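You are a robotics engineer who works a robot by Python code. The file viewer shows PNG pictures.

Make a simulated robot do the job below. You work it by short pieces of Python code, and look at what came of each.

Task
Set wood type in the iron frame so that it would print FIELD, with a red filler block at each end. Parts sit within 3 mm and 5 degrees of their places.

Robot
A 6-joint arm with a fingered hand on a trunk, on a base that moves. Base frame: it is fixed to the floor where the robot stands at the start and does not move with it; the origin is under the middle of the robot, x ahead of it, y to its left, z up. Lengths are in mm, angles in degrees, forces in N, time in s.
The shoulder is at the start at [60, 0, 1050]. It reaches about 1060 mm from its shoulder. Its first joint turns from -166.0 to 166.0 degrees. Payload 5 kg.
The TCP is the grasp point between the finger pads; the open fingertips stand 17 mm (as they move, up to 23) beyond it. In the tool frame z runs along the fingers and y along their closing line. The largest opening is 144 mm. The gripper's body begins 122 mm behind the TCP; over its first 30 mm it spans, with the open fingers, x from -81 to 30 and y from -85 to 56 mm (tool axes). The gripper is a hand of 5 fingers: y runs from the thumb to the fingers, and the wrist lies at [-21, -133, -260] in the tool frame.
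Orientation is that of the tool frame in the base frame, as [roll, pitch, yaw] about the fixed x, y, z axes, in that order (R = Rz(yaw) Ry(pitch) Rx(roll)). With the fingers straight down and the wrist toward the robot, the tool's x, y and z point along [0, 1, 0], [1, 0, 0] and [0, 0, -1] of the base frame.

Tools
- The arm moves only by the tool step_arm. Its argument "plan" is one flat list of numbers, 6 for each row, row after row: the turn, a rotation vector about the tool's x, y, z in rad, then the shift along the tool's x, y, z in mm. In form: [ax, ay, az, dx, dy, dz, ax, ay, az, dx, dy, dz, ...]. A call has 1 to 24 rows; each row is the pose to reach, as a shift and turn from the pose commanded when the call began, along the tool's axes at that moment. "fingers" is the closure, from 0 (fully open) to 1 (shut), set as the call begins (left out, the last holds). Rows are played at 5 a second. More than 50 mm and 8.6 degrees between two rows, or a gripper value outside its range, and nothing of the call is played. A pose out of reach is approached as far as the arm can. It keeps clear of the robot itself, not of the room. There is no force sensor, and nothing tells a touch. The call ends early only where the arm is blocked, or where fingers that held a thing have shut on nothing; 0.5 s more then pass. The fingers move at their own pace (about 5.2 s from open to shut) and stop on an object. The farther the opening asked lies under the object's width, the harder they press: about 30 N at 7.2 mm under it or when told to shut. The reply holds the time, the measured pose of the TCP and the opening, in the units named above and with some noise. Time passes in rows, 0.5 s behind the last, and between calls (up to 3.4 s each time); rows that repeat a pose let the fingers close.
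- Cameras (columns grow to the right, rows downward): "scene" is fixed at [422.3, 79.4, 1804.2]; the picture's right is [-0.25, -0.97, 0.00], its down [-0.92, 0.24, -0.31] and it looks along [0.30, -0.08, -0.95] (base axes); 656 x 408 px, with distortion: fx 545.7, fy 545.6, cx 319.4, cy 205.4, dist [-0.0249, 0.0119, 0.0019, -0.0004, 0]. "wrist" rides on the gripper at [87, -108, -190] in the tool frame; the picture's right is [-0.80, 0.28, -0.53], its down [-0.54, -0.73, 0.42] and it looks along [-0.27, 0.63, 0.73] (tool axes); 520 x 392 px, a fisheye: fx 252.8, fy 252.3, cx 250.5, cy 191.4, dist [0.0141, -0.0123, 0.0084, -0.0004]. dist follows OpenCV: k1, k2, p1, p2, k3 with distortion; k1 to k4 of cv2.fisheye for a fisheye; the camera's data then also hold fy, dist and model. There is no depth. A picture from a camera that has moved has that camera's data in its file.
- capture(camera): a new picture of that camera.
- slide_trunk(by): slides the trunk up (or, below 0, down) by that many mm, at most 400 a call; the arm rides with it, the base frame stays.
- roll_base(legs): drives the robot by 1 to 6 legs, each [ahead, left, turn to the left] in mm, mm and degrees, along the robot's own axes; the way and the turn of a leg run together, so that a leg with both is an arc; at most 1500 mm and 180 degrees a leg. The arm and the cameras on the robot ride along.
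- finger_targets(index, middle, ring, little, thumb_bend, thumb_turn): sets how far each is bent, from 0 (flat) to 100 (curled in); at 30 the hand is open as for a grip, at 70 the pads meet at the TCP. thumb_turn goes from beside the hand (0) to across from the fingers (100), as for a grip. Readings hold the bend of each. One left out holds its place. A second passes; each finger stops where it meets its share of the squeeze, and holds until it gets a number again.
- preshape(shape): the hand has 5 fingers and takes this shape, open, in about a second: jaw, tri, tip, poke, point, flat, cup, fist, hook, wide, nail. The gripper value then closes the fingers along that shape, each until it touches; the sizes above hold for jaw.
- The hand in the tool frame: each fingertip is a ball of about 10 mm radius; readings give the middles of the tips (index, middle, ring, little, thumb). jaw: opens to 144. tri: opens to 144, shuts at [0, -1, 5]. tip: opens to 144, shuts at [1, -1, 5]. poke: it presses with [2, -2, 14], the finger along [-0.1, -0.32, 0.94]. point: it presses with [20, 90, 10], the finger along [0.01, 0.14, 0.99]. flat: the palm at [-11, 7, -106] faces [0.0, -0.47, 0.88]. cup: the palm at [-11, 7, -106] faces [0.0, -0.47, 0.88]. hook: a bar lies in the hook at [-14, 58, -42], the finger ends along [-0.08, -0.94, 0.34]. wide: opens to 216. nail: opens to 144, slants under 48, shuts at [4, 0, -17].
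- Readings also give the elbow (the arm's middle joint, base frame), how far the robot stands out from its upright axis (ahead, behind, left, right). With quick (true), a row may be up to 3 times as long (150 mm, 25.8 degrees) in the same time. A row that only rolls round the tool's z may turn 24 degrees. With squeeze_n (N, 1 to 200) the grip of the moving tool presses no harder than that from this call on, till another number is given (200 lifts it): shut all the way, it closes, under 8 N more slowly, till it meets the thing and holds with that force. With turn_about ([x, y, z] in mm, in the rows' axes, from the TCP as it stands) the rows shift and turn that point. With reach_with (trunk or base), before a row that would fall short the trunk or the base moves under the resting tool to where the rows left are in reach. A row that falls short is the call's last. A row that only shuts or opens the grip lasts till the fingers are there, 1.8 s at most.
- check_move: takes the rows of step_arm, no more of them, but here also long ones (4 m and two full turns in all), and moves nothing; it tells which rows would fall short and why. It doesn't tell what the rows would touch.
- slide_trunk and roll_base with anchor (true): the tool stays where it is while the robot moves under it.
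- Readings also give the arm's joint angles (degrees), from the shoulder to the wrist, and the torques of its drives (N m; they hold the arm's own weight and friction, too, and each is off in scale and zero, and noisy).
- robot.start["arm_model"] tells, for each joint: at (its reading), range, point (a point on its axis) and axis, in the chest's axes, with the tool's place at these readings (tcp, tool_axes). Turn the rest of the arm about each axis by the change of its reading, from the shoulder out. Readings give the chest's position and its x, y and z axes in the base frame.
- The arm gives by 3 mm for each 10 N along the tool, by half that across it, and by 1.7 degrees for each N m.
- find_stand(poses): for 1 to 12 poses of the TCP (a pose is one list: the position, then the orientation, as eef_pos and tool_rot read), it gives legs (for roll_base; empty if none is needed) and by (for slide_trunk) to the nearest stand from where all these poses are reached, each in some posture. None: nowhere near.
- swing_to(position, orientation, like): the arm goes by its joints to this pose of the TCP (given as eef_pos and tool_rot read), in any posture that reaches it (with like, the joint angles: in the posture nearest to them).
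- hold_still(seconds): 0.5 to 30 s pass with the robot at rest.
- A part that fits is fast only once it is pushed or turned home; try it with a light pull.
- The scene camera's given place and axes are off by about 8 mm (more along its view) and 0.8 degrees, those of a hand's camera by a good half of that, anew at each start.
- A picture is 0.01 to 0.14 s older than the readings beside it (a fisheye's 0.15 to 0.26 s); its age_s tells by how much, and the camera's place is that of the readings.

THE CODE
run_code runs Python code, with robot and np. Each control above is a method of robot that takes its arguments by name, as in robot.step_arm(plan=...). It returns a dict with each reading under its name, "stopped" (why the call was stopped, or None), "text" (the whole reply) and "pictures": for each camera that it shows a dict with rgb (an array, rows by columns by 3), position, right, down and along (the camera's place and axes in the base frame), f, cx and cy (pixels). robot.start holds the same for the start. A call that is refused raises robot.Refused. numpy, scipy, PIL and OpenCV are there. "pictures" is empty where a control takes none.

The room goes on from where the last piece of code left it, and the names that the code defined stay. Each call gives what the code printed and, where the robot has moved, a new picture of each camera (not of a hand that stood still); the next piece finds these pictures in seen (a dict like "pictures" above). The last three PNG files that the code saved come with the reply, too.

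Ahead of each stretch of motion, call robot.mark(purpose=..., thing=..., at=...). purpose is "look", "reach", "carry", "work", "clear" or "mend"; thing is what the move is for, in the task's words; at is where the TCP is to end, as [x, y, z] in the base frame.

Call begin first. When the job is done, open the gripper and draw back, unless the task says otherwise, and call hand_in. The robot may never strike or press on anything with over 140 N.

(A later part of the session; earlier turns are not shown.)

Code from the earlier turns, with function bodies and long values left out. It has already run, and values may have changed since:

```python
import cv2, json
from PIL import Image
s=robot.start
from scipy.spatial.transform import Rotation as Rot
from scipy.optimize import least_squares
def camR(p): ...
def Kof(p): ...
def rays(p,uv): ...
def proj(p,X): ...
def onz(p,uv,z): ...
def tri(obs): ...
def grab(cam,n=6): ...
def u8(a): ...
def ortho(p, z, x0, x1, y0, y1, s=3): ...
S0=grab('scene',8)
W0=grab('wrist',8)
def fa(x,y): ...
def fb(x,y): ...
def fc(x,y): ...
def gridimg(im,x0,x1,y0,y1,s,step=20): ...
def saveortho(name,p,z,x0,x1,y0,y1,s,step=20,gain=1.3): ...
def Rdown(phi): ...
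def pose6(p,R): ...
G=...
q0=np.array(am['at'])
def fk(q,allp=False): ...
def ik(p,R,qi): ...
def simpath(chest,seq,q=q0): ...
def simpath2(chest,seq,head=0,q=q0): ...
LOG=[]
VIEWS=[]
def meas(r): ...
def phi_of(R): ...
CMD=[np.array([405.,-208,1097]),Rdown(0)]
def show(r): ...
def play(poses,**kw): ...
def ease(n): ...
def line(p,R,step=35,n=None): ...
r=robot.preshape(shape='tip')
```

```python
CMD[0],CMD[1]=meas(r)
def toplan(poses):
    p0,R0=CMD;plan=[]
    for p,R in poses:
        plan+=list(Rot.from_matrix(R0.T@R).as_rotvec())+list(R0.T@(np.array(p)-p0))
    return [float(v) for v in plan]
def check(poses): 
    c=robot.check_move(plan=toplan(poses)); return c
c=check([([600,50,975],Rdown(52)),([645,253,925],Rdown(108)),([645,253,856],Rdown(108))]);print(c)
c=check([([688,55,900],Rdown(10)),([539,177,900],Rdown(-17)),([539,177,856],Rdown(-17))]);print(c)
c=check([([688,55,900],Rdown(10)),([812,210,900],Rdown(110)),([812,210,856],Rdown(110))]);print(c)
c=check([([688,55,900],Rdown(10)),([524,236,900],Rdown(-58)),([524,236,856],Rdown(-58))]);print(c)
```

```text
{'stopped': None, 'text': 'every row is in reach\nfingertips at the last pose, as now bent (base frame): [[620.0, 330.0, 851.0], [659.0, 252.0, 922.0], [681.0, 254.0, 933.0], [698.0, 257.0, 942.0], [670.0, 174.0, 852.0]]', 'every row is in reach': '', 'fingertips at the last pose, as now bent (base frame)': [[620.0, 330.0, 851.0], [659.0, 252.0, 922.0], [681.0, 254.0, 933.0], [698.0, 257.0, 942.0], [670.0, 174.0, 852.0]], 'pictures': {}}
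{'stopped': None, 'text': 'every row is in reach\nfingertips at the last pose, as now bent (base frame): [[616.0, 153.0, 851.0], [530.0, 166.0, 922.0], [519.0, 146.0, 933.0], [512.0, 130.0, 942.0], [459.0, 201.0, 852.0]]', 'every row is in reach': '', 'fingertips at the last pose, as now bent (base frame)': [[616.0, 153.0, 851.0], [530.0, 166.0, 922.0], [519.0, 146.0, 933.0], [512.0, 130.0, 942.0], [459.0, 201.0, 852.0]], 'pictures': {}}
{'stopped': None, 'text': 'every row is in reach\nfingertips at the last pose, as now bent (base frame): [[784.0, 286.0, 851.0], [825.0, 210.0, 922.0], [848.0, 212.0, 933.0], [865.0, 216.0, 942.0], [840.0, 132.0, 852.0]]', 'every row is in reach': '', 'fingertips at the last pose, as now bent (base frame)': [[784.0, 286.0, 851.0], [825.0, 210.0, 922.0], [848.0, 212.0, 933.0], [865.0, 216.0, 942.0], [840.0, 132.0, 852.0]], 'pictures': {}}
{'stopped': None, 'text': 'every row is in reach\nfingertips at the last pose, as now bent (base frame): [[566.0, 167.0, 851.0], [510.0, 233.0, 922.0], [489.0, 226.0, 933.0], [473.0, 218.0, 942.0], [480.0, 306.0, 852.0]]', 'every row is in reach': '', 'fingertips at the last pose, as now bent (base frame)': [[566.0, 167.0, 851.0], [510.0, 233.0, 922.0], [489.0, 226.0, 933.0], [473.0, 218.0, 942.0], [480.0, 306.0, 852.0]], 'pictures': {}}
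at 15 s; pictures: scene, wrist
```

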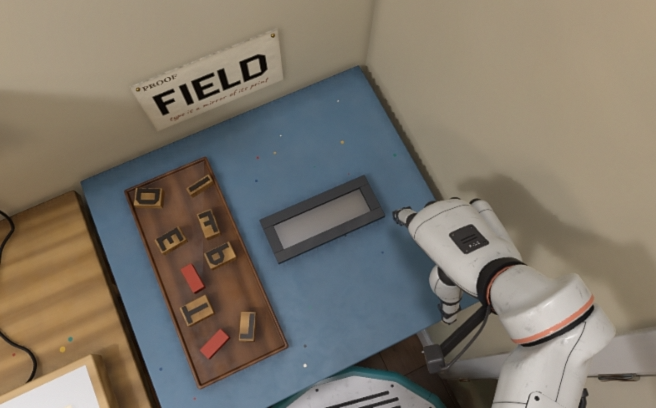

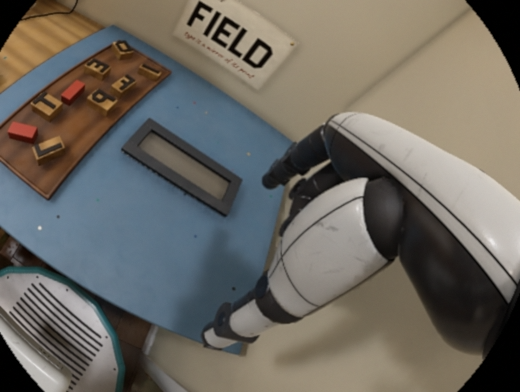

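```python
def play(poses,**kw):
    plan=toplan(poses)
    c=robot.check_move(plan=plan)
    if 'every row is in reach' not in c: raise RuntimeError(c['text'])
    r=robot.step_arm(plan=plan,**kw)
    CMD[0]=np.array(poses[-1][0],float);CMD[1]=poses[-1][1]
    LOG.append((r,CMD[0].copy(),CMD[1].copy()))
    if r['stopped'] or 'out of reach' in r['text']: print('!!!',r['text']); raise RuntimeError('short')
    return r
def show(r):
    p,R=meas(r)
    print('t',r['time'],'pos',r['eef_pos'],'rot',r['tool_rot'],'meas-cmd',(p-CMD[0]).round(1),np.degrees(Rot.from_matrix(R@CMD[1].T).as_rotvec()).round(2),'open',r['opening'],'\n tips',r['fingertips'][0],r['fingertips'][4],'bend',r['bend'],'\n q',r['joint angles'],'tau',r['joint torques'],'chest',r['chest position'])
def view(n=4):
    v=grab('wrist',n);v['cmd']=(CMD[0].copy(),CMD[1].copy());v['meas']=meas(LOG[-1][0]);VIEWS.append(v);return v
VIEWS[0]['cmd']=(CMD[0].copy(),CMD[1].copy());VIEWS[0]['meas']=meas(r)
robot.mark(purpose='reach',thing='red filler block',at=[645,253,858])
r=play(line([590,55,965],Rdown(52)),fingers=0.5);show(r);view()
r=play(line([645,253,905],Rdown(108)),fingers=0.7);show(r);view()
Image.fromarray(u8(VIEWS[1]['rgb']*1.3)).resize((1300,980),Image.BICUBIC).save('a.png')
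Image.fromarray(u8(VIEWS[2]['rgb']*1.3)).resize((1300,980),Image.BICUBIC).save('b.png')
```

```text
t 17.7 pos [588.7, 54.9, 964.6] rot [-179.7, 0.0, 142.0] meas-cmd [-1.3 -0.1 -0.4] [-0.24  0.18  0.  ] open 71.7 
 tips [-0.1, 45.4, 5.0] [-0.2, -48.3, 4.0] bend [50.0, 93.0, 95.0, 96.0, 50.0, 100.0] 
 q [16.3, -13.0, 0.0, 123.5, 19.7, 71.4, -105.2] tau [1.62, -14.77, -0.54, -10.57, 1.6, 0.83, 0.07] chest [121.6, 37.8, 980.8]
t 20.8 pos [645.5, 252.6, 905.3] rot [179.9, -0.1, -162.2] meas-cmd [ 0.5 -0.4  0.3] [ 0.06  0.13 -0.2 ] open 41.1 
 tips [1.5, 32.0, 5.9] [0.3, -33.0, 4.2] bend [57.0, 93.0, 95.0, 96.0, 59.0, 100.0] 
 q [-10.0, 17.8, 0.0, 97.5, 12.3, 88.7, -137.6] tau [1.14, -27.38, -0.77, -9.57, 1.59, 1.98, 0.19] chest [121.7, 38.9, 979.9]
at 21 s; pictures: scene, wrist, a.png, b.png
```

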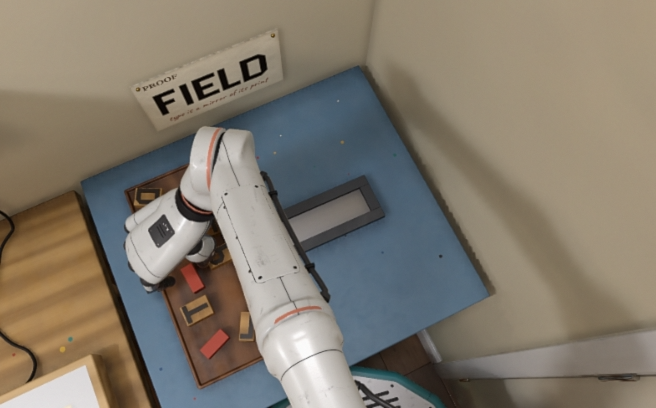

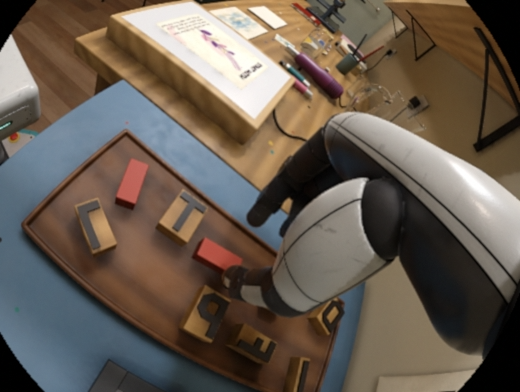

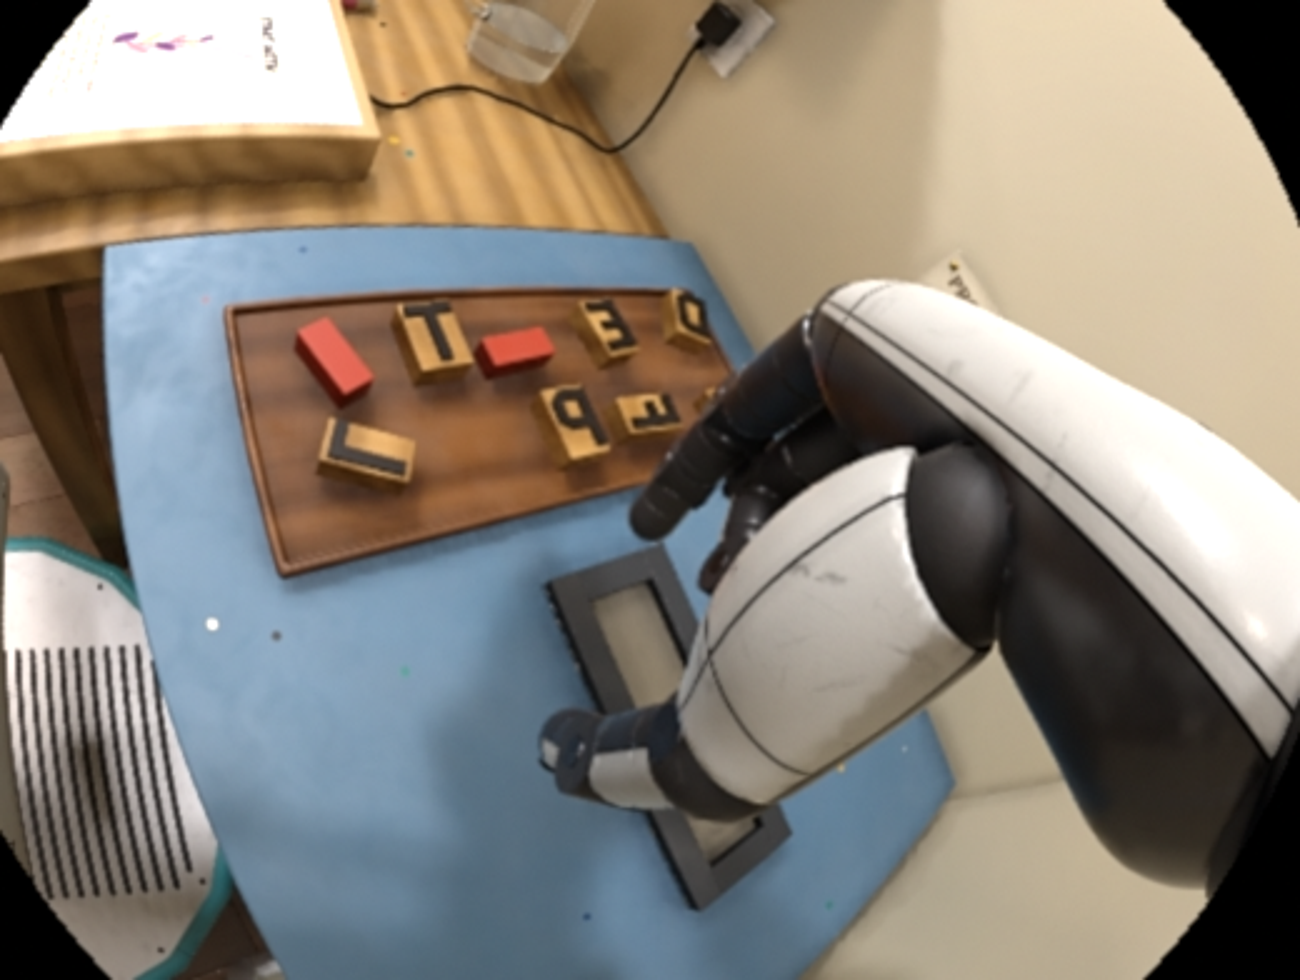

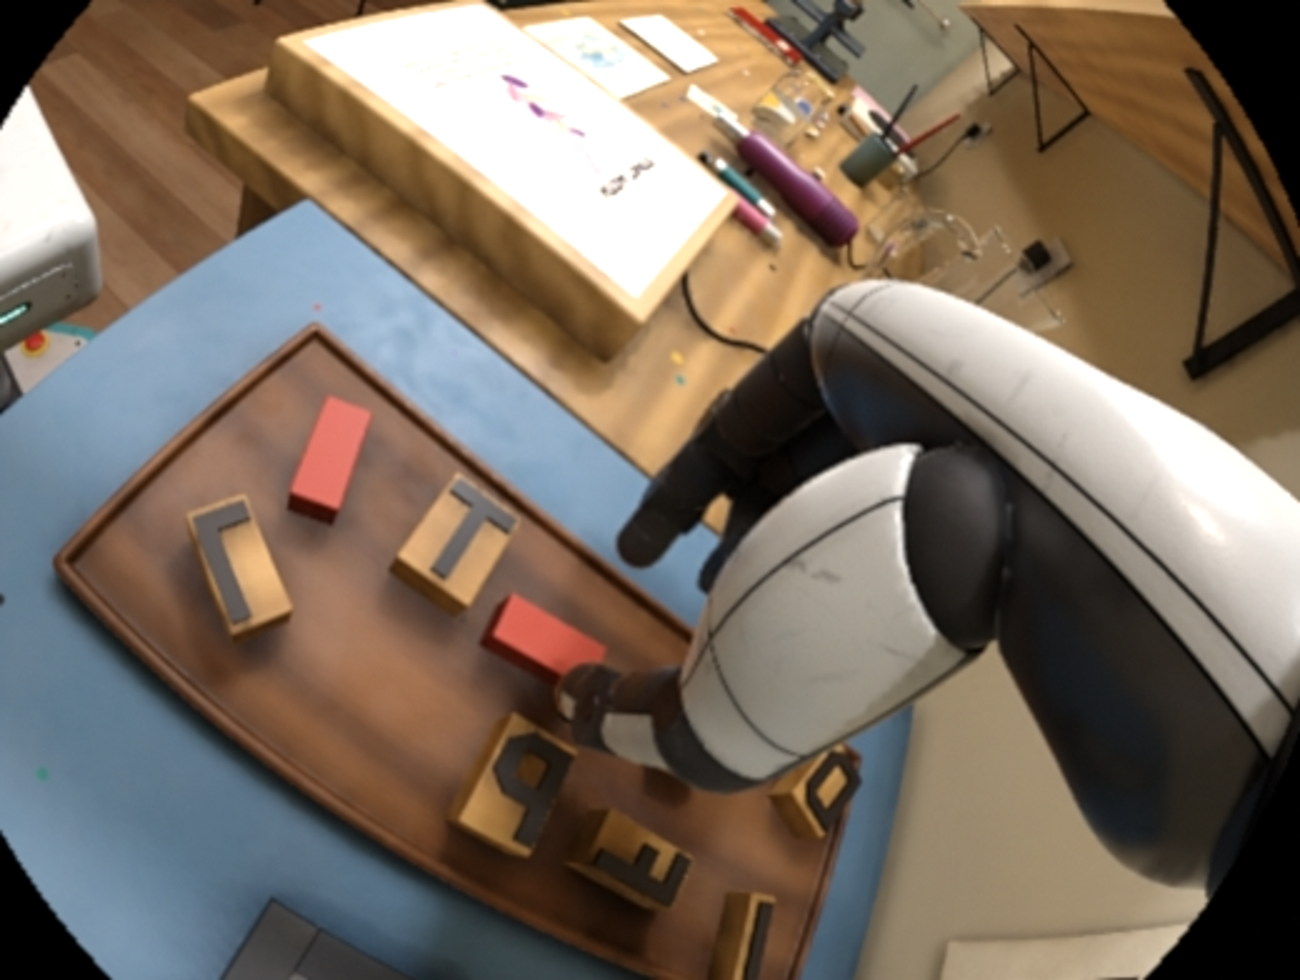

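```python
from scipy import ndimage as ndi
dots0=np.array([(453,98),(485,90),(804,107),(841,-73),(611,-87),(884,41),(852,60),(850,94),(930,-88),(789,-164),(578,-188),(447,291),(509,339),(544,66),(774,-67)],float)
ALL=[S0,W0]+VIEWS
def blob(p,uv,rad=7):
    x,y=int(round(uv[0])),int(round(uv[1]));H,W=p['rgb'].shape[:2];m=rad+6
    if x<m or y<m or x>=W-m or y>=H-m: return None
    a=p['rgb'][y-m:y+m+1,x-m:x+m+1].astype(float)
    bg=np.stack([ndi.median_filter(a[...,c],11) for c in range(3)],-1)
    d=np.linalg.norm(ndi.gaussian_filter(a-bg,(0.7,0.7,0)),axis=2)
    blue=(bg[...,2]>bg[...,0]*1.2)
    dd=d*ndi.binary_erosion(blue,iterations=3);dd[:6]=0;dd[-6:]=0;dd[:,:6]=0;dd[:,-6:]=0
    i,j=np.unravel_index(dd.argmax(),d.shape)
    if dd[i,j]<7: return None
    w=np.clip(d[i-3:i+4,j-3:j+4]-0.4*d[i,j],0,None);g=np.mgrid[-3:4,-3:4]
    return np.array([x-m+j+(w*g[1]).sum()/w.sum(),y-m+i+(w*g[0]).sum()/w.sum()]),dd[i,j]
DOBS=[]
for vi,p in enumerate(ALL):
    uv=proj(p,np.c_[dots0,np.full(len(dots0),831)])
    for k in range(len(dots0)):
        b=blob(p,uv[k])
        if b is not None: DOBS.append((vi,k,b[0]));print(vi,k,(b[0]-uv[k]).round(1),round(b[1]))
for v in VIEWS:
    p,R=v['meas'];print(R.T@(v['position']-p),(R.T@camR(v)).round(4).tolist())
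p,R=meas(s);print(R.T@(W0['position']-p),(R.T@camR(W0)).round(4).tolist())
```

```text
0 0 [ 0.2 -0.2] 137
0 1 [0.3 0.2] 48
0 2 [0.2 0.2] 36
0 3 [-0.2  0.1] 60
0 4 [-0.1  0.3] 31
0 5 [ 0.2 -0.1] 51
0 6 [0.1 0.3] 38
0 7 [-0.   0.1] 37
0 8 [-0.1  0. ] 46
0 9 [-0.2 -0.2] 27
0 10 [-0.4  0.3] 83
0 12 [0.3 0.4] 46
0 13 [-0.2 -2. ] 7
0 14 [0.1 0. ] 12
1 0 [-2.8  1.5] 106
1 1 [-2.6  1.5] 51
1 2 [-0.1 -0.5] 16
1 3 [ 0.9 -0. ] 28
1 4 [-0.3  1.6] 25
1 5 [ 0.4 -0.5] 21
1 6 [ 0.3 -0.6] 17
1 7 [ 0.1 -0.7] 10
1 8 [ 3.7 -8.2] 8
1 9 [1.5 0.6] 12
1 10 [0.5 2.6] 63
1 13 [-0.5  0.1] 15
1 14 [6.5 5.6] 17
2 0 [-4.   3.9] 122
2 1 [-3.6  3.7] 73
2 2 [-0.   0.4] 23
2 3 [1.2 1.2] 38
2 4 [-0.2  4.2] 33
2 6 [0.7 0.8] 20
2 7 [0.3 0.1] 20
2 9 [-3.3 -7.6] 41
2 10 [1.  5.3] 54
2 13 [-1.   2.1] 19
3 0 [-7.   0.7] 144
3 1 [-6.8  1.1] 74
3 3 [0. 3.] 13
3 4 [-3.4  5. ] 34
3 8 [1.  2.7] 22
3 9 [0.2 4.4] 18
3 11 [-4.9 -2.8] 18
3 12 [-4. -3.] 29
3 13 [-2.6  2.1] 21
4 11 [-6.  -2.5] 29
4 12 [ 8.1 -3.7] 9
4 13 [-8.9  4.5] 9
[  85.12467271 -108.59252412 -188.8040097 ] [[-0.7956, -0.5437, -0.2673], [0.2856, -0.7256, 0.626], [-0.5344, 0.4217, 0.7326]]
[  87.31566873 -107.54248286 -190.63952469] [[-0.7961, -0.543, -0.2674], [0.2844, -0.7255, 0.6267], [-0.5342, 0.4228, 0.732]]
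[  87.73370433 -108.66944731 -188.73711438] [[-0.7962, -0.5424, -0.2682], [0.2841, -0.7265, 0.6257], [-0.5342, 0.422, 0.7325]]
[  86.47052433 -108.1        -188.8512071 ] [[-0.7972, -0.5417, -0.2667], [0.2827, -0.7252, 0.6279], [-0.5335, 0.4251, 0.7312]]
at 21 s; pictures: none, as the robot has not moved
```

```python
HE_p=np.array([87,-108,-190.]);u_,_,v_=np.linalg.svd(np.array([[-0.7963,-0.5427,-0.2674],[0.2842,-0.7257,0.6266],[-0.5341,0.4229,0.7321]]));HE_R=u_@v_
W0['cmd']=(np.array([405.,-208,1097]),Rdown(0));W0['meas']=meas(s)
def rv(x): return Rot.from_rotvec(np.radians(x)).as_matrix()
def withpose(p,pos,R):
    q=dict(p);q['position']=pos;q['right'],q['down'],q['along']=R.T;return q
def wcam(v,he,dv=np.zeros(6)):
    p,R=v['cmd'];p=p+dv[:3];R=rv(dv[3:])@R
    return withpose(v,p+R@(HE_p+he[:3]),R@rv(he[3:])@HE_R)
SP0=S0['position'].copy();SR0=camR(S0)
def scam(v,sd): return withpose(v,SP0+sd[:3],rv(sd[3:])@SR0)
bad={(0,13),(1,8),(1,14),(2,9),(4,12),(4,13)}
DO=[o for o in DOBS if (o[0],o[1]) not in bad]
def f25(x,y): return np.array([(x+.5)/2.5-.5,(y+.5)/2.5-.5])
DO.append((4,13,blob(ALL[4],f25(42,774),rad=4)[0]))
# red top corners by hand
CO=[(3,0,f25(296,330)),(3,1,f25(327,318)),(3,2,f25(373,379)),(4,0,f25(329,395)),(4,1,f25(372,409)),(4,2,f25(337,508)),(0,0,fa(495,1093)),(0,1,fa(449,1052)),(0,2,fa(552,943))]
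def unpack(x): return x[:6],x[6:12],x[12:36].reshape(4,6),x[36],x[37:67].reshape(-1,2),x[67:].reshape(-1,3)
def res(x):
    sd,he,dv,zt,D,C=unpack(x)
    cams=[scam(S0,sd)]+[wcam(ALL[i+1],he,dv[i]) for i in range(4)]
    r=[(proj(cams[v],[*D[k],zt])[0]-uv)/0.2 for v,k,uv in DO]+[(proj(cams[v],C[k])[0]-uv)/0.5 for v,k,uv in CO]
    return np.r_[np.ravel(r),sd/[6,6,10,.6,.6,.6],he/[3,3,3,.35,.35,.35],(dv/[.6,.6,.6,.12,.12,.12]).ravel(),(D-dots0).ravel()/100]
x0=np.r_[np.zeros(36),831,dots0.ravel(),503,250,858,520,262,858,546,222,858]
o=least_squares(res,x0,loss='soft_l1');sd,he,dv,zt,D,C=unpack(o.x)
sig=np.sqrt(np.diag(np.linalg.inv(o.jac.T@o.jac)))
print(sd.round(2),he.round(2),dv.round(2),zt,C.round(1),np.abs(o.fun).max(),o.cost,sig[:12].round(2),sig[36],sep='\n')
cams=[scam(S0,sd)]+[wcam(ALL[i+1],he,dv[i]) for i in range(4)]
zz=C[:,2].mean()
saveortho('a.png',cams[4],zz,480,860,130,350,3.5)
saveortho('b.png',cams[3],zz,480,860,130,350,3.5)
saveortho('c.png',cams[0],zz,480,860,130,350,3.5)
```

```text
[-3.46  1.77 17.17 -0.25  0.06 -0.39]
[-3.06  3.12  0.88  0.07 -0.13  0.18]
[[ 0.15  0.42  0.09  0.08 -0.05 -0.03]
 [ 0.36 -0.35 -0.5  -0.05 -0.01  0.02]
 [-0.96 -0.72  0.2  -0.27  0.04  0.13]
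 [ 0.08  0.54  0.07  0.04  0.03 -0.13]]
833.7686937661
[[500.8 251.1 857.4]
 [518.  262.3 858.6]
 [544.3 221.  857. ]]
2.282713524926261
17.48434845955881
[5.04 4.71 5.33 0.27 0.3  0.31 1.57 1.4  3.17 0.14 0.14 0.3 ]
3.7639757393396676
at 21 s; pictures: a.png, b.png, c.png
```

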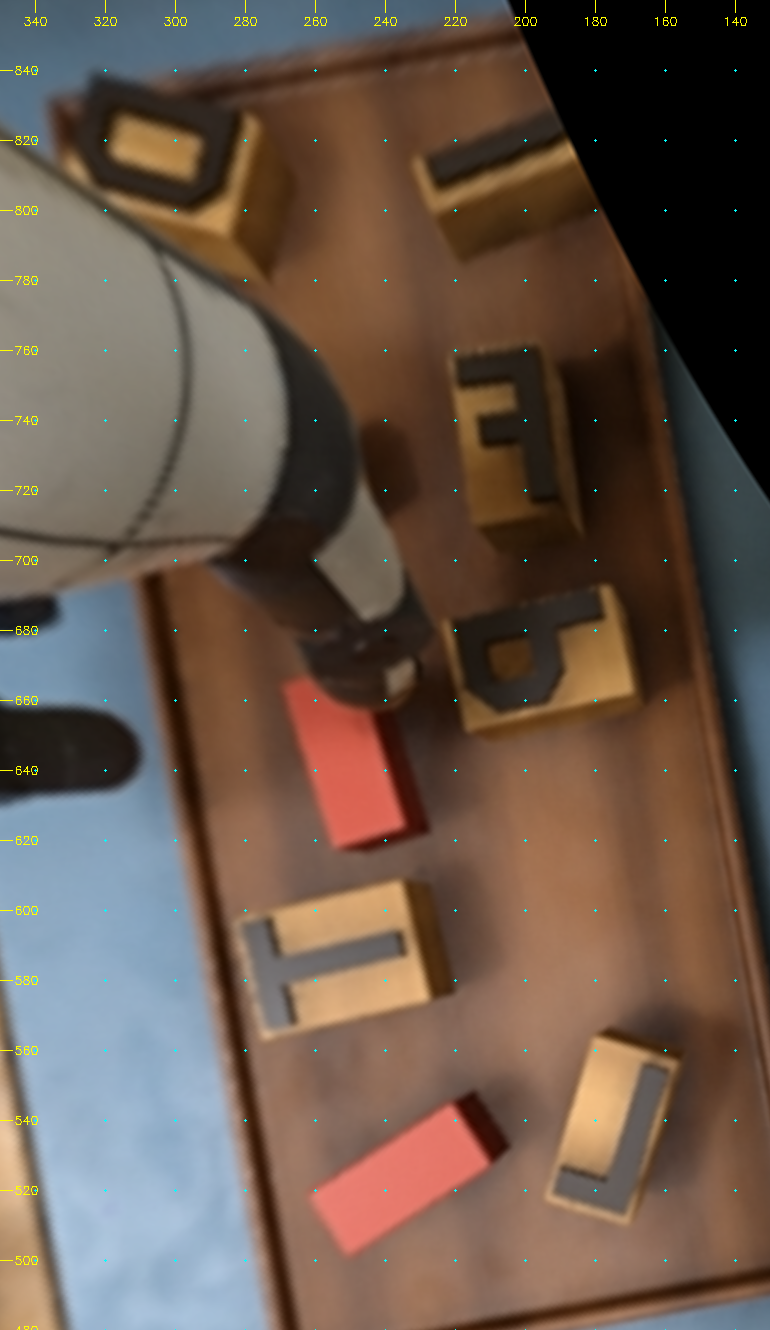

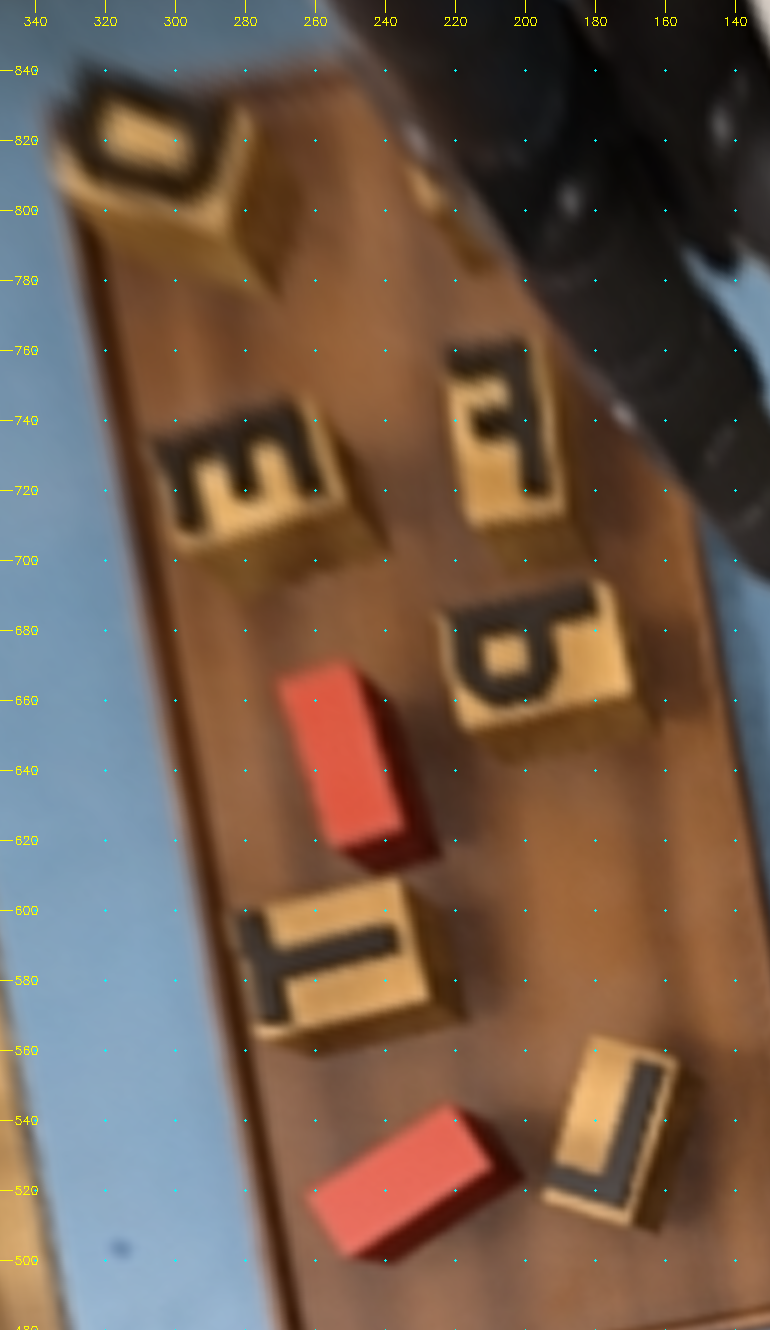

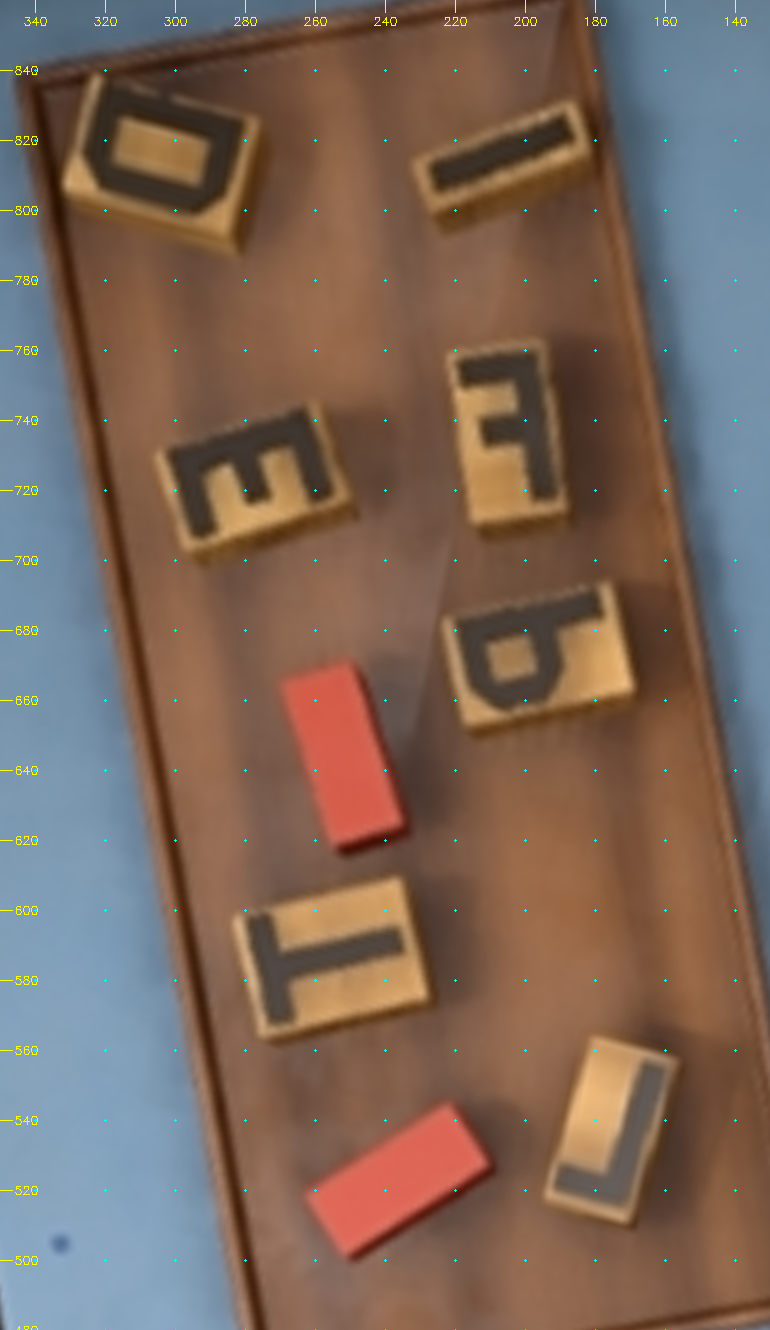

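```python
def toolcam(v,he): return withpose(v,HE_p+he[:3],rv(he[3:])@HE_R)
def zoom(p,box,z=8,gain=1.3,gam=1):
    x0,y0,x1,y1=box
    return cv2.resize(u8(255*(np.clip(p['rgb'][y0:y1,x0:x1]*gain,0,255)/255)**gam),None,fx=z,fy=z,interpolation=cv2.INTER_CUBIC)
def drawpl(im,uv,box,z,col=(0,255,0),closed=True):
    q=((np.array(uv)-box[:2]+.5)*z-.5)*16
    cv2.polylines(im,[np.round(q).astype(np.int32)],closed,col,1,cv2.LINE_AA,4)
def ballsil(cam,c,r=10):
    d=np.array(c)-cam['position'];L=np.linalg.norm(d);d/=L;a=np.cross(d,[1,0,0]);a/=np.linalg.norm(a);b=np.cross(d,a)
    t=np.linspace(0,2*np.pi,40);return proj(cam,c+r*(np.outer(np.cos(t),a)+np.outer(np.sin(t),b)))
tips=[([-0.3,80.5,4.2],[0,-83.2,2.4]),([-0.1,45.4,5.0],[-0.2,-48.3,4.0]),([1.5,32,5.9],[.3,-33,4.2])]
ims=[];box=np.array([190,150,300,365])
for v,(a,b) in zip(VIEWS,tips):
    im=zoom(v,box,5,1.5,0.7)
    for h,col in((he,(0,255,0)),(np.zeros(6),(255,0,0))):
        c=toolcam(v,h)
        for t in(a,b): drawpl(im,ballsil(c,t),box,5,col)
    ims.append(im)
Image.fromarray(np.hstack(ims)).save('a.png')
S1=grab('scene',3)
```

```text
at 21 s; pictures: a.png
```

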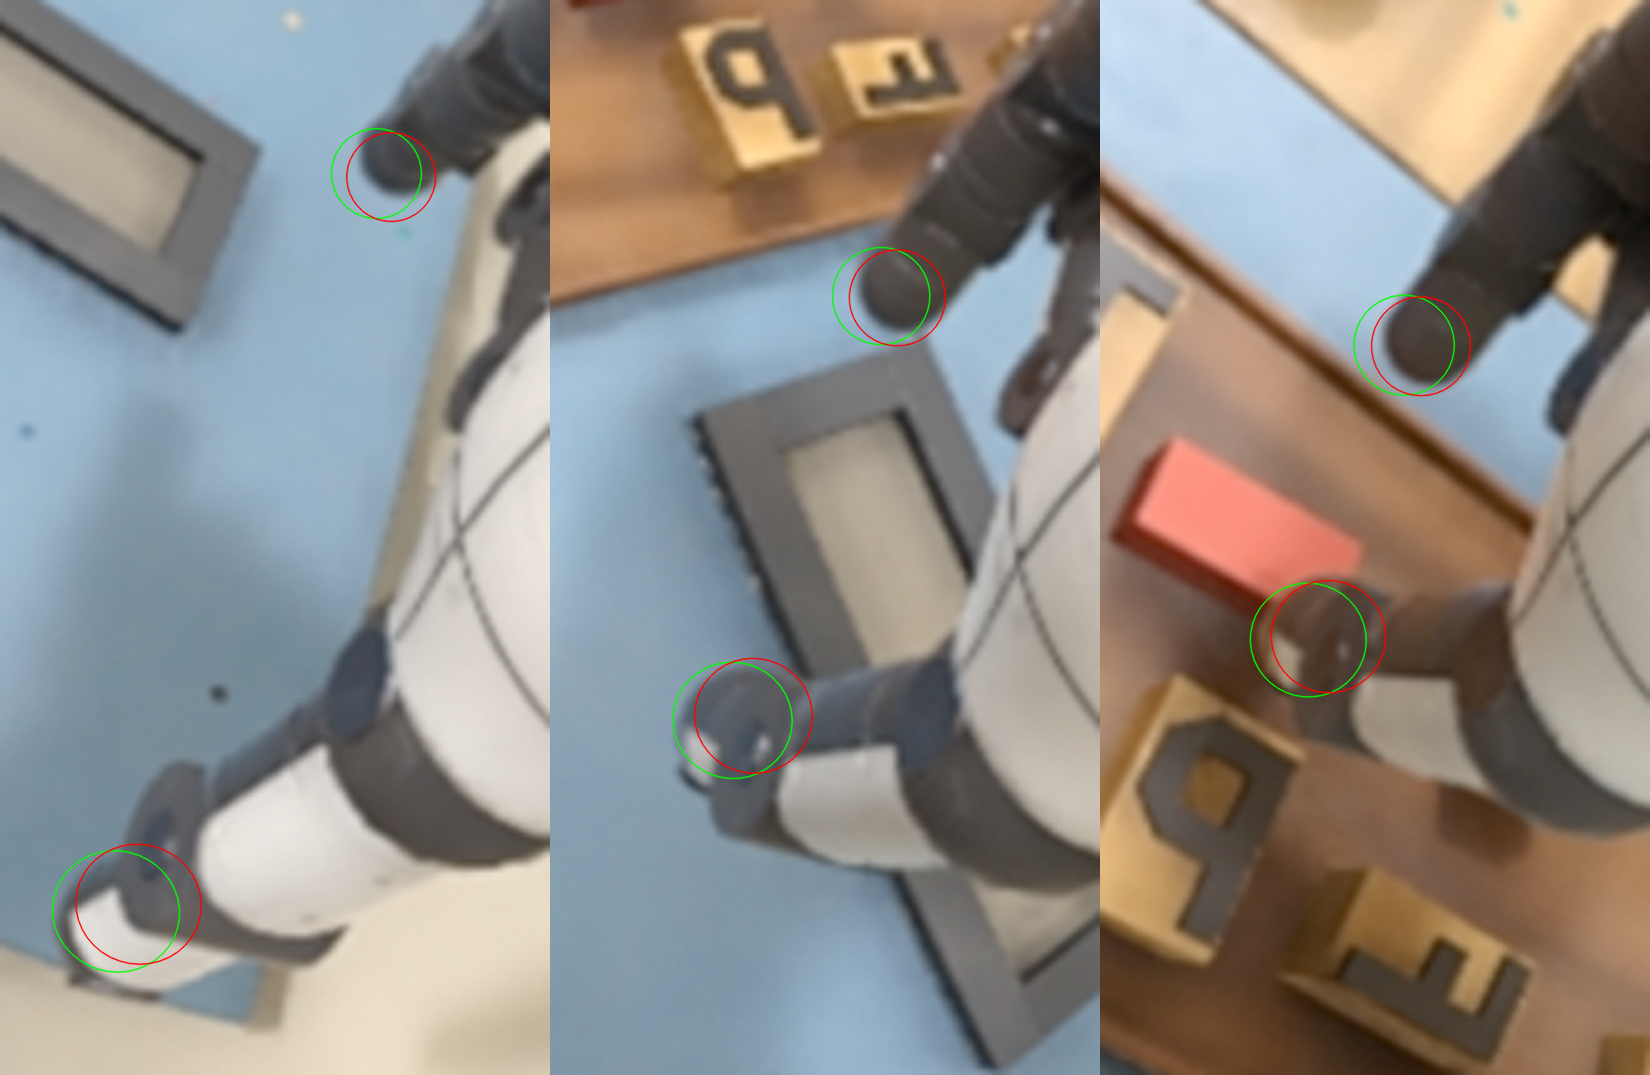

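```python
from scipy.special import ndtr
import time
P={}
for i in range(6): P['sd%d'%i]=sd[i];P['he%d'%i]=he[i]
VW={'S0':S0,'W0':W0,'V0':VIEWS[0],'V1':VIEWS[1],'V2':VIEWS[2]}
for n,d in zip(['W0','V0','V1','V2'],dv):
    for i in range(6): P[n+'_%d'%i]=d[i]
W0['tips']=([9,81,5],[0,-83,2])
for v,t in zip(VIEWS,tips): v['tips']=t
P.update(zt=zt,ztray=838.,H=20.,HR=20.,Lb=48.,LR=48.,s=7.7,mt=3.,mb=5.,ms=2.5,hg=2.5,mid=0.78,ch=7.,pb=0.4)
for k,(x,y,f,w) in {'R1':(644.5,251.5,18,20),'R2':(523,236,122,20),'D':(817,304,75,33),'I':(815,207,110,16),'E':(724,278,107,29),'F':(736,205,9,27),'P':(672,196,102,32),'T':(586,255,104,36),'L':(537,175.5,-17,25)}.items():
    P[k+'x'],P[k+'y'],P[k+'f']=x,y,f;P['w'+k[0]]=float(w)
P.update(Cx=699.,Cy=3.,Cf=10.5,CL=178.,CW=51.,CB=20.,Cz=846.,Cb=837.)
for k in range(len(D)): P['d%dx'%k],P['d%dy'%k]=D[k]
def getcam(n,P):
    v=VW[n]
    if v['model']!='fisheye': return scam(v,np.array([P['sd%d'%i] for i in range(6)]))
    return wcam(v,np.array([P['he%d'%i] for i in range(6)]),np.array([P[n+'_%d'%i] for i in range(6)]))
def camkeys(n): return ['sd%d'%i for i in range(6)] if VW[n]['model']!='fisheye' else ['he%d'%i for i in range(6)]+[n+'_%d'%i for i in range(6)]
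def rect(a0,a1,b0,b1): return [(a0,b0),(a1,b0),(a1,b1),(a0,b1)]
def glyph(c,P):
    if c=='R': return []
    w=P['w'+c];s_=P['s'];gw=w-2*P['ms'];gh=P['Lb']-P['mt']-P['mb'];ch=P['ch']
    stem=rect(0,s_,0,gh);top=rect(s_,gw,gh-s_,gh);foot=rect(s_,gw,0,s_);mid=rect(s_,gw*P['mid'],gh/2-s_/2,gh/2+s_/2)
    def bowl(b0):
        e=max(ch-0.586*s_,0.2)
        return [[(s_,b0),(gw-ch,b0),(gw-s_-e,b0+s_),(s_,b0+s_)],[(gw-ch,b0),(gw,b0+ch),(gw-s_,b0+s_+e),(gw-s_-e,b0+s_)],[(gw,b0+ch),(gw,gh-ch),(gw-s_,gh-s_-e),(gw-s_,b0+s_+e)],[(gw,gh-ch),(gw-ch,gh),(gw-s_-e,gh-s_),(gw-s_,gh-s_-e)],[(s_,gh),(gw-ch,gh),(gw-s_-e,gh-s_),(s_,gh-s_)]]
    g={'L':[stem,foot],'F':[stem,top,mid],'E':[stem,top,mid,foot],'I':[rect(gw/2-s_/2,gw/2+s_/2,0,gh)],'T':[rect(gw/2-s_/2,gw/2+s_/2,0,gh-s_),rect(0,gw,gh-s_,gh)]}.get(c)
    if c=='D': g=[stem]+bowl(0)
    if c=='P': g=[stem]+bowl(gh*P['pb'])
    return [np.array([(b-P['Lb']/2+P['mb'],a-gw/2) for a,b in q]) for q in g]
POSE={}  # name -> function(P,view)->(p,R) ; default: lies in the tray
def dims(k,P): return (P['LR'],P['wR'],P['HR']) if k[0]=='R' else (P['Lb'],P['w'+k[0]],P['H'])
def objpose(k,P,n=None):
    if k=='C': return np.array([P['Cx'],P['Cy'],P['Cz']]),rv([0,0,P['Cf']])
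    if k.endswith('h'):
        p,R=VW[n]['cmd'];d=np.array([P.get(n+'_%d'%i,0) for i in range(6)]);p=p+d[:3];R=rv(d[3:])@R@Rdown(0).T
        return p+R@np.array([P[k+'x'],P[k+'y'],P[k+'z']]),R@rv([P[k+'a'],P[k+'b'],0])@rv([0,0,P[k+'f']])
    z=(P['Cb'] if k.endswith('c') else P['ztray'])+dims(k,P)[2]
    return np.array([P[k+'x'],P[k+'y'],z+P.get(k+'z',0)]),rv([0,0,P[k+'f']])@rv([P.get(k+'a',0),P.get(k+'b',0),0])
def cover(V,d,sc):
    n=np.cross(V,np.roll(V,-1,0));n/=np.linalg.norm(n,axis=1,keepdims=True)+1e-12
    if n[0]@V.mean(0)<0:n=-n
    c=ndtr((d@n.T)*sc)
    if len(V)==4: return np.clip(c[:,0]+c[:,2]-1,0,1)*np.clip(c[:,1]+c[:,3]-1,0,1)
    return c.prod(1)
def prism(q,z0,z1,o,d,sc):
    q=np.array(q,float);T=np.c_[q,np.full(len(q),z1)]-o;B=np.c_[q,np.full(len(q),z0)]-o;m=q.mean(0);S=[]
    for i in range(len(q)):
        j=(i+1)%len(q);e=q[j]-q[i];nn=np.array([e[1],-e[0]])
        if nn@(q[i]-m)<0:nn=-nn
        S.append(cover(np.array([T[i],T[j],B[j],B[i]]),d,sc) if nn@(o[:2]-q[i])>0 else np.zeros(len(d)))
    return cover(T,d,sc),S
SIG={'fisheye':0.75,'radial':0.6}
def layers(k,n,P,dc):
    cam=getcam(n,P);p,R=objpose(k,P,n);o=R.T@(cam['position']-p);d=dc@(R.T@np.array([cam['right'],cam['down'],cam['along']]).T).T;sc=cam['f']/SIG[cam['model']]
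    if k=='C':
        a,b,B=P['CW']/2,P['CL']/2,P['CB']
        t,S=prism(rect(-a-B,a+B,-b-B,b+B),P['zt']-P['Cz'],0,o,d,sc)
        hole=cover(np.c_[rect(-a,a,-b,b),np.zeros(4)]-o,d,sc)
        kk=o[2]/(o[2]-(P['Cb']-P['Cz']));lo=np.maximum(o[:2]+(np.array([-a,-b])-o[:2])*kk,[-a,-b]);hi=np.minimum(o[:2]+(np.array([a,b])-o[:2])*kk,[a,b])
        bed=cover(np.c_[rect(lo[0],hi[0],lo[1],hi[1]),np.zeros(4)]-o,d,sc)
        return [(1-t-sum(S),4),(t-hole,3),(bed,3),(hole-bed,0),(sum(S),0)]
    l,w,h=dims(k,P);t,S=prism(rect(-l/2,l/2,-w/2,w/2),-h,0,o,d,sc)
    out=[(np.clip(1-t-sum(S),0,1),4),(t,2)]+[(x,0) for x in S]
    g=glyph(k[0],P)
    if g:
        gt=0;gs=0
        for q in g:
            a,b=prism(q,0,P['hg'],o,d,sc);gt=gt+a;gs=gs+sum(b)
        gt=np.clip(gt,0,1);ga=np.clip(gt+gs,0,1)
        out=[(c*(1-ga),m) for c,m in out]+[(gt,1),(ga-gt,0)]
    return out
def corners(k,P,n=None):
    p,R=objpose(k,P,n)
    l,w,h=(P['CW']+2*P['CB'],P['CL']+2*P['CB'],P['Cz']-P['zt']) if k=='C' else dims(k,P)
    q=np.array(rect(-l/2,l/2,-w/2,w/2));return np.r_[np.c_[q,np.zeros(4)],np.c_[q,np.full(4,-h)]]@R.T+p
RAYC={}
def raygrid(v):
    if v['model'] not in RAYC:
        H,W=v['rgb'].shape[:2];g=np.mgrid[0:H,0:W]
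        RAYC[v['model']]=rays(withpose(v,np.zeros(3),np.eye(3)),np.c_[g[1].ravel(),g[0].ravel()]).reshape(H,W,3)
    return RAYC[v['model']]
def handmask(v):
    H,W=v['rgb'].shape[:2];m=np.zeros((H,W),np.uint8)
    if v['model']!='fisheye': return v.get('mask',m)>0
    cv2.fillPoly(m,[np.array([(322,118),(345,106),(400,120),(520,192),(520,392),(480,362),(435,345),(398,262),(330,305),(295,322),(262,312),(266,268),(276,240),(276,218),(280,180)])],1)
    c=toolcam(v,np.zeros(6));a,b=proj(c,v['tips'])
    I=lambda x:tuple(int(round(t)) for t in x)
    cv2.line(m,I(a+[2,-2]),(305,165),1,22);cv2.line(m,I(a+[20,-26]),(326,138),1,30)
    cv2.line(m,I(b+[-1,2]),I(b+[10,4]),1,30);cv2.line(m,I(b+[8,5]),(290,298),1,38)
    g=np.mgrid[0:H,0:W];m[np.hypot(g[1]-v['cx'],g[0]-v['cy'])>268]=1
    return m>0
def silmask(k,n,P,dil=2):
    cam=getcam(n,P);m=np.zeros(cam['rgb'].shape[:2],np.uint8);X=corners(k,P,n)
    if k[0] not in 'RC':
        p,R=objpose(k,P,n);g=np.vstack(glyph(k[0],P));X=np.r_[X,np.c_[g,np.full(len(g),P['hg'])]@R.T+p]
    cv2.fillConvexPoly(m,cv2.convexHull(np.round(proj(cam,X)).astype(np.int32)),1)
    return ndi.binary_dilation(m,iterations=dil) if dil else m>0
def mkterm(k,n,P,others=(),minpx=60,extra=None):
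    cam=getcam(n,P);m=silmask(k,n,P,8 if k=='C' else 4)&~handmask(cam)
    dk=np.linalg.norm((objpose(k,P,n)[0]-cam['position'])[:2])
    for o_ in others:
        if o_!=k and o_!='C':
            mo=silmask(o_,n,P,2)
            if k!='C' and not o_.endswith('h') and (k.endswith('h') or np.linalg.norm((objpose(o_,P,n)[0]-cam['position'])[:2])>dk): mo=mo&~ndi.binary_erosion(silmask(k,n,P,0),iterations=2)
            m&=~mo
    if extra is not None: m&=extra
    if m.sum()<minpx: return None
    dc=raygrid(cam)[m];L=layers(k,n,P,dc);e=np.zeros(m.shape,bool);e[m]=np.max([c for c,_ in L],0)<0.9
    m&=ndi.binary_dilation(e,iterations=2)
    if m.sum()<minpx: return None
    yy,xx=np.nonzero(m);x=(xx-xx.mean())/(xx.std()*2+1);y=(yy-yy.mean())/(yy.std()*2+1)
    B={o:np.stack([x**i*y**j for i in range(o+1) for j in range(o+1-i)],1) for o in range(5)}
    return dict(k=k,n=n,m=m,dc=raygrid(cam)[m],I=np.asarray(cam['rgb'],float)[m],B=B,w=np.ones(m.sum()))
def tres(t,P,full=False):
    L=layers(t['k'],t['n'],P,t['dc']);A=np.hstack([c[:,None]*t['B'][o] for c,o in L]);w=t['w'][:,None]
    mu=t['I'].mean(0);lam=np.concatenate([[0.02]+[0.3]*(t['B'][o].shape[1]-1) for c,o in L])
    Aw=A*w;co=np.linalg.solve(Aw.T@Aw+np.diag(lam),Aw.T@((t['I']-mu)*w));r=A@co+mu-t['I']
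    return r if full else (r*w).ravel()
def okeys(k):
    if k=='C': return ['Cx','Cy','Cf','CL','CW','CB','Cz','Cb','zt']
    return [k+c for c in 'xyfzab']+['Cb' if k.endswith('c') else 'ztray']+(['LR','wR','HR'] if k[0]=='R' else ['Lb','w'+k[0],'H','s','mt','mb','ms','hg','mid','ch','pb'])
def solve(terms,free,prior,P,iters=5,extra=None,verb=True):
    ix={k:i for i,k in enumerate(free)}
    for it in range(iters):
        Hs=np.zeros((len(free),)*2);g=np.zeros(len(free));rm=[]
        def acc(f,keys,sc):
            r0=f(P);keys=[k for k in keys if k in ix]
            if not keys: return
            Jm=[]
            for k in keys:
                h=0.002 if k in('mid','pb') else 0.01;Q=dict(P);Q[k]+=h;Jm.append((f(Q)-r0)/h)
            Jm=np.array(Jm)/sc;ii=[ix[k] for k in keys];Hs[np.ix_(ii,ii)]+=Jm@Jm.T;g[ii]+=Jm@r0/sc
        for t in terms:
            e=np.linalg.norm(tres(t,P,True),axis=1);c=max(2.5*np.median(e),8);t['w']=1/np.sqrt(1+(e/c)**2)**(0.5 if it<2 else 1);rm.append(np.sqrt((e**2).mean()/3))
            acc(lambda Q:tres(t,Q),okeys(t['k'])+camkeys(t['n']),max(rm[-1],3)*5)
        if extra: acc(extra[0],extra[1],1)
        for k in free:
            mu,sg=prior.get(k,(P[k],0.1 if k in('mid','pb') else 3));Hs[ix[k],ix[k]]+=1/sg**2;g[ix[k]]+=(P[k]-mu)/sg**2
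        dx=-np.linalg.solve(Hs,g)
        for k in free:P[k]+=dx[ix[k]]
        if verb: print(it,'rms',np.mean(rm).round(2),'max step',np.abs(dx).max().round(2),free[np.abs(dx).argmax()])
    return dict(zip(free,np.sqrt(np.diag(np.linalg.inv(Hs))))),rm
VN=['S0','W0','V0','V1','V2']
def dotres(P):
    cs=[getcam(n,P) for n in VN]
    return np.ravel([(proj(cs[v],[P['d%dx'%k],P['d%dy'%k],P['zt']])[0]-uv)/0.25 for v,k,uv in DO])
dk=['d%d%s'%(k,c) for k in range(len(D)) for c in 'xy']
ck=sorted(set(sum([camkeys(n) for n in VN],[])))
PRI={}
for i in range(6):
    PRI['sd%d'%i]=(0,[6,6,10,.6,.6,.6][i]);PRI['he%d'%i]=(0,[3,3,3,.35,.35,.35][i])
    for n in VN[1:]: PRI[n+'_%d'%i]=(0,[.5,.5,.5,.12,.12,.12][i]*(2 if n=='W0' else 1))
PRI['he2']=(3.,0.3)
TR=['R1','R2','D','I','E','F','P','T','L']
free=[k for k in P]
t0=time.time()
for rep in range(2):
    terms=[t for t in (mkterm(k,n,P,TR) for k in TR+['C'] for n in VN if not(n=='W0' and k!='C')) if t]
    sg,rm=solve(terms,free,PRI,P,4,(dotres,dk+ck+['zt']))
print(time.time()-t0)
print({k:(round(float(P[k]),2),round(float(sg[k]),2)) for k in free if k not in dk})
print([(t['k'],t['n'],round(float(e),1)) for t,e in zip(terms,rm)])
```

```text
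0 rms 9.38 max step 3.99 sd2
1 rms 6.93 max step 1.67 Lf
2 rms 6.23 max step 1.04 Lf
3 rms 6.16 max step 0.77 Lf
0 rms 5.97 max step 0.5 Cy
1 rms 5.95 max step 0.49 sd2
2 rms 5.94 max step 0.35 Cz
3 rms 6.04 max step 0.28 Dy
16.408608436584473
{'sd0': (-0.33, 0.4), 'he0': (-4.06, 0.52), 'sd1': (0.88, 0.54), 'he1': (5.56, 0.48), 'sd2': (11.35, 1.23), 'he2': (3.02, 0.29), 'sd3': (-0.13, 0.02), 'he3': (0.63, 0.05), 'sd4': (0.23, 0.01), 'he4': (0.21, 0.06), 'sd5': (-0.66, 0.08), 'he5': (0.55, 0.09), 'W0_0': (0.56, 0.64), 'W0_1': (1.26, 0.75), 'W0_2': (-0.2, 0.75), 'W0_3': (0.04, 0.12), 'W0_4': (-0.4, 0.1), 'W0_5': (0.14, 0.08), 'V0_0': (-0.02, 0.39), 'V0_1': (-0.2, 0.4), 'V0_2': (-0.62, 0.34), 'V0_3': (0.03, 0.07), 'V0_4': (-0.38, 0.07), 'V0_5': (0.14, 0.06), 'V1_0': (-0.6, 0.34), 'V1_1': (-0.06, 0.33), 'V1_2': (0.8, 0.31), 'V1_3': (-0.12, 0.06), 'V1_4': (-0.2, 0.07), 'V1_5': (0.15, 0.06), 'V2_0': (0.9, 0.4), 'V2_1': (0.75, 0.41), 'V2_2': (0.14, 0.32), 'V2_3': (0.37, 0.08), 'V2_4': (0.21, 0.07), 'V2_5': (-0.09, 0.06), 'zt': (832.71, 0.66), 'ztray': (837.15, 0.67), 'H': (18.21, 0.2), 'HR': (17.33, 0.18), 'Lb': (49.22, 0.13), 'LR': (49.18, 0.14), 's': (7.67, 0.07), 'mt': (3.47, 0.11), 'mb': (3.31, 0.09), 'ms': (1.69, 0.07), 'hg': (3.38, 0.11), 'mid': (0.8, 0.01), 'ch': (7.83, 0.13), 'pb': (0.34, 0.0), 'R1x': (645.07, 0.47), 'R1y': (251.72, 0.47), 'R1f': (17.07, 0.18), 'wR': (21.35, 0.08), 'R2x': (523.66, 0.4), 'R2y': (236.84, 0.41), 'R2f': (122.25, 0.14), 'Dx': (815.44, 0.7), 'Dy': (302.01, 0.65), 'Df': (74.36, 0.34), 'wD': (33.07, 0.22), 'Ix': (814.8, 0.65), 'Iy': (205.22, 0.6), 'If': (110.54, 0.28), 'wI': (16.74, 0.32), 'Ex': (723.88, 0.58), 'Ey': (276.96, 0.55), 'Ef': (107.09, 0.35), 'wE': (29.79, 0.24), 'Fx': (736.28, 0.55), 'Fy': (204.03, 0.51), 'Ff': (7.17, 0.22), 'wF':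 (27.43, 0.14), 'Px': (672.62, 0.47), 'Py': (195.83, 0.45), 'Pf': (101.79, 0.2), 'wP': (31.14, 0.16), 'Tx': (586.91, 0.43), 'Ty': (255.19, 0.44), 'Tf': (102.97, 0.14), 'wT': (35.21, 0.12), 'Lx': (538.92, 0.42), 'Ly': (175.6, 0.39), 'Lf': (-10.26, 0.54), 'wL': (25.35, 0.24), 'Cx': (696.1, 0.51), 'Cy': (-1.33, 0.49), 'Cf': (9.6, 0.09), 'CL': (177.77, 0.32), 'CW': (50.43, 0.12), 'CB': (19.54, 0.07), 'Cz': (843.55, 0.66), 'Cb': (835.76, 0.68)}
[('R1', 'S0', 3.4), ('R1', 'V0', 3.7), ('R1', 'V1', 3.4), ('R1', 'V2', 3.6), ('R2', 'S0', 3.0), ('R2', 'V0', 3.1), ('R2', 'V1', 3.5), ('R2', 'V2', 3.4), ('D', 'S0', 5.5), ('D', 'V0', 7.2), ('D', 'V1', 6.5), ('D', 'V2', 6.8), ('I', 'S0', 5.0), ('I', 'V0', 4.9), ('I', 'V1', 2.6), ('I', 'V2', 4.6), ('E', 'S0', 5.4), ('E', 'V0', 5.9), ('E', 'V1', 5.6), ('F', 'S0', 4.2), ('F', 'V0', 5.6), ('F', 'V1', 5.4), ('F', 'V2', 3.5), ('P', 'S0', 4.3), ('P', 'V0', 5.5), ('P', 'V1', 5.5), ('P', 'V2', 6.6), ('T', 'S0', 4.3), ('T', 'V0', 6.8), ('T', 'V1', 5.7), ('T', 'V2', 4.5), ('L', 'S0', 11.3), ('L', 'V0', 21.7), ('L', 'V1', 20.5), ('L', 'V2', 8.7), ('C', 'S0', 2.8), ('C', 'W0', 10.3), ('C', 'V0', 4.3), ('C', 'V1', 10.0), ('C', 'V2', 2.9)]
at 21 s; pictures: none, as the robot has not moved
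```

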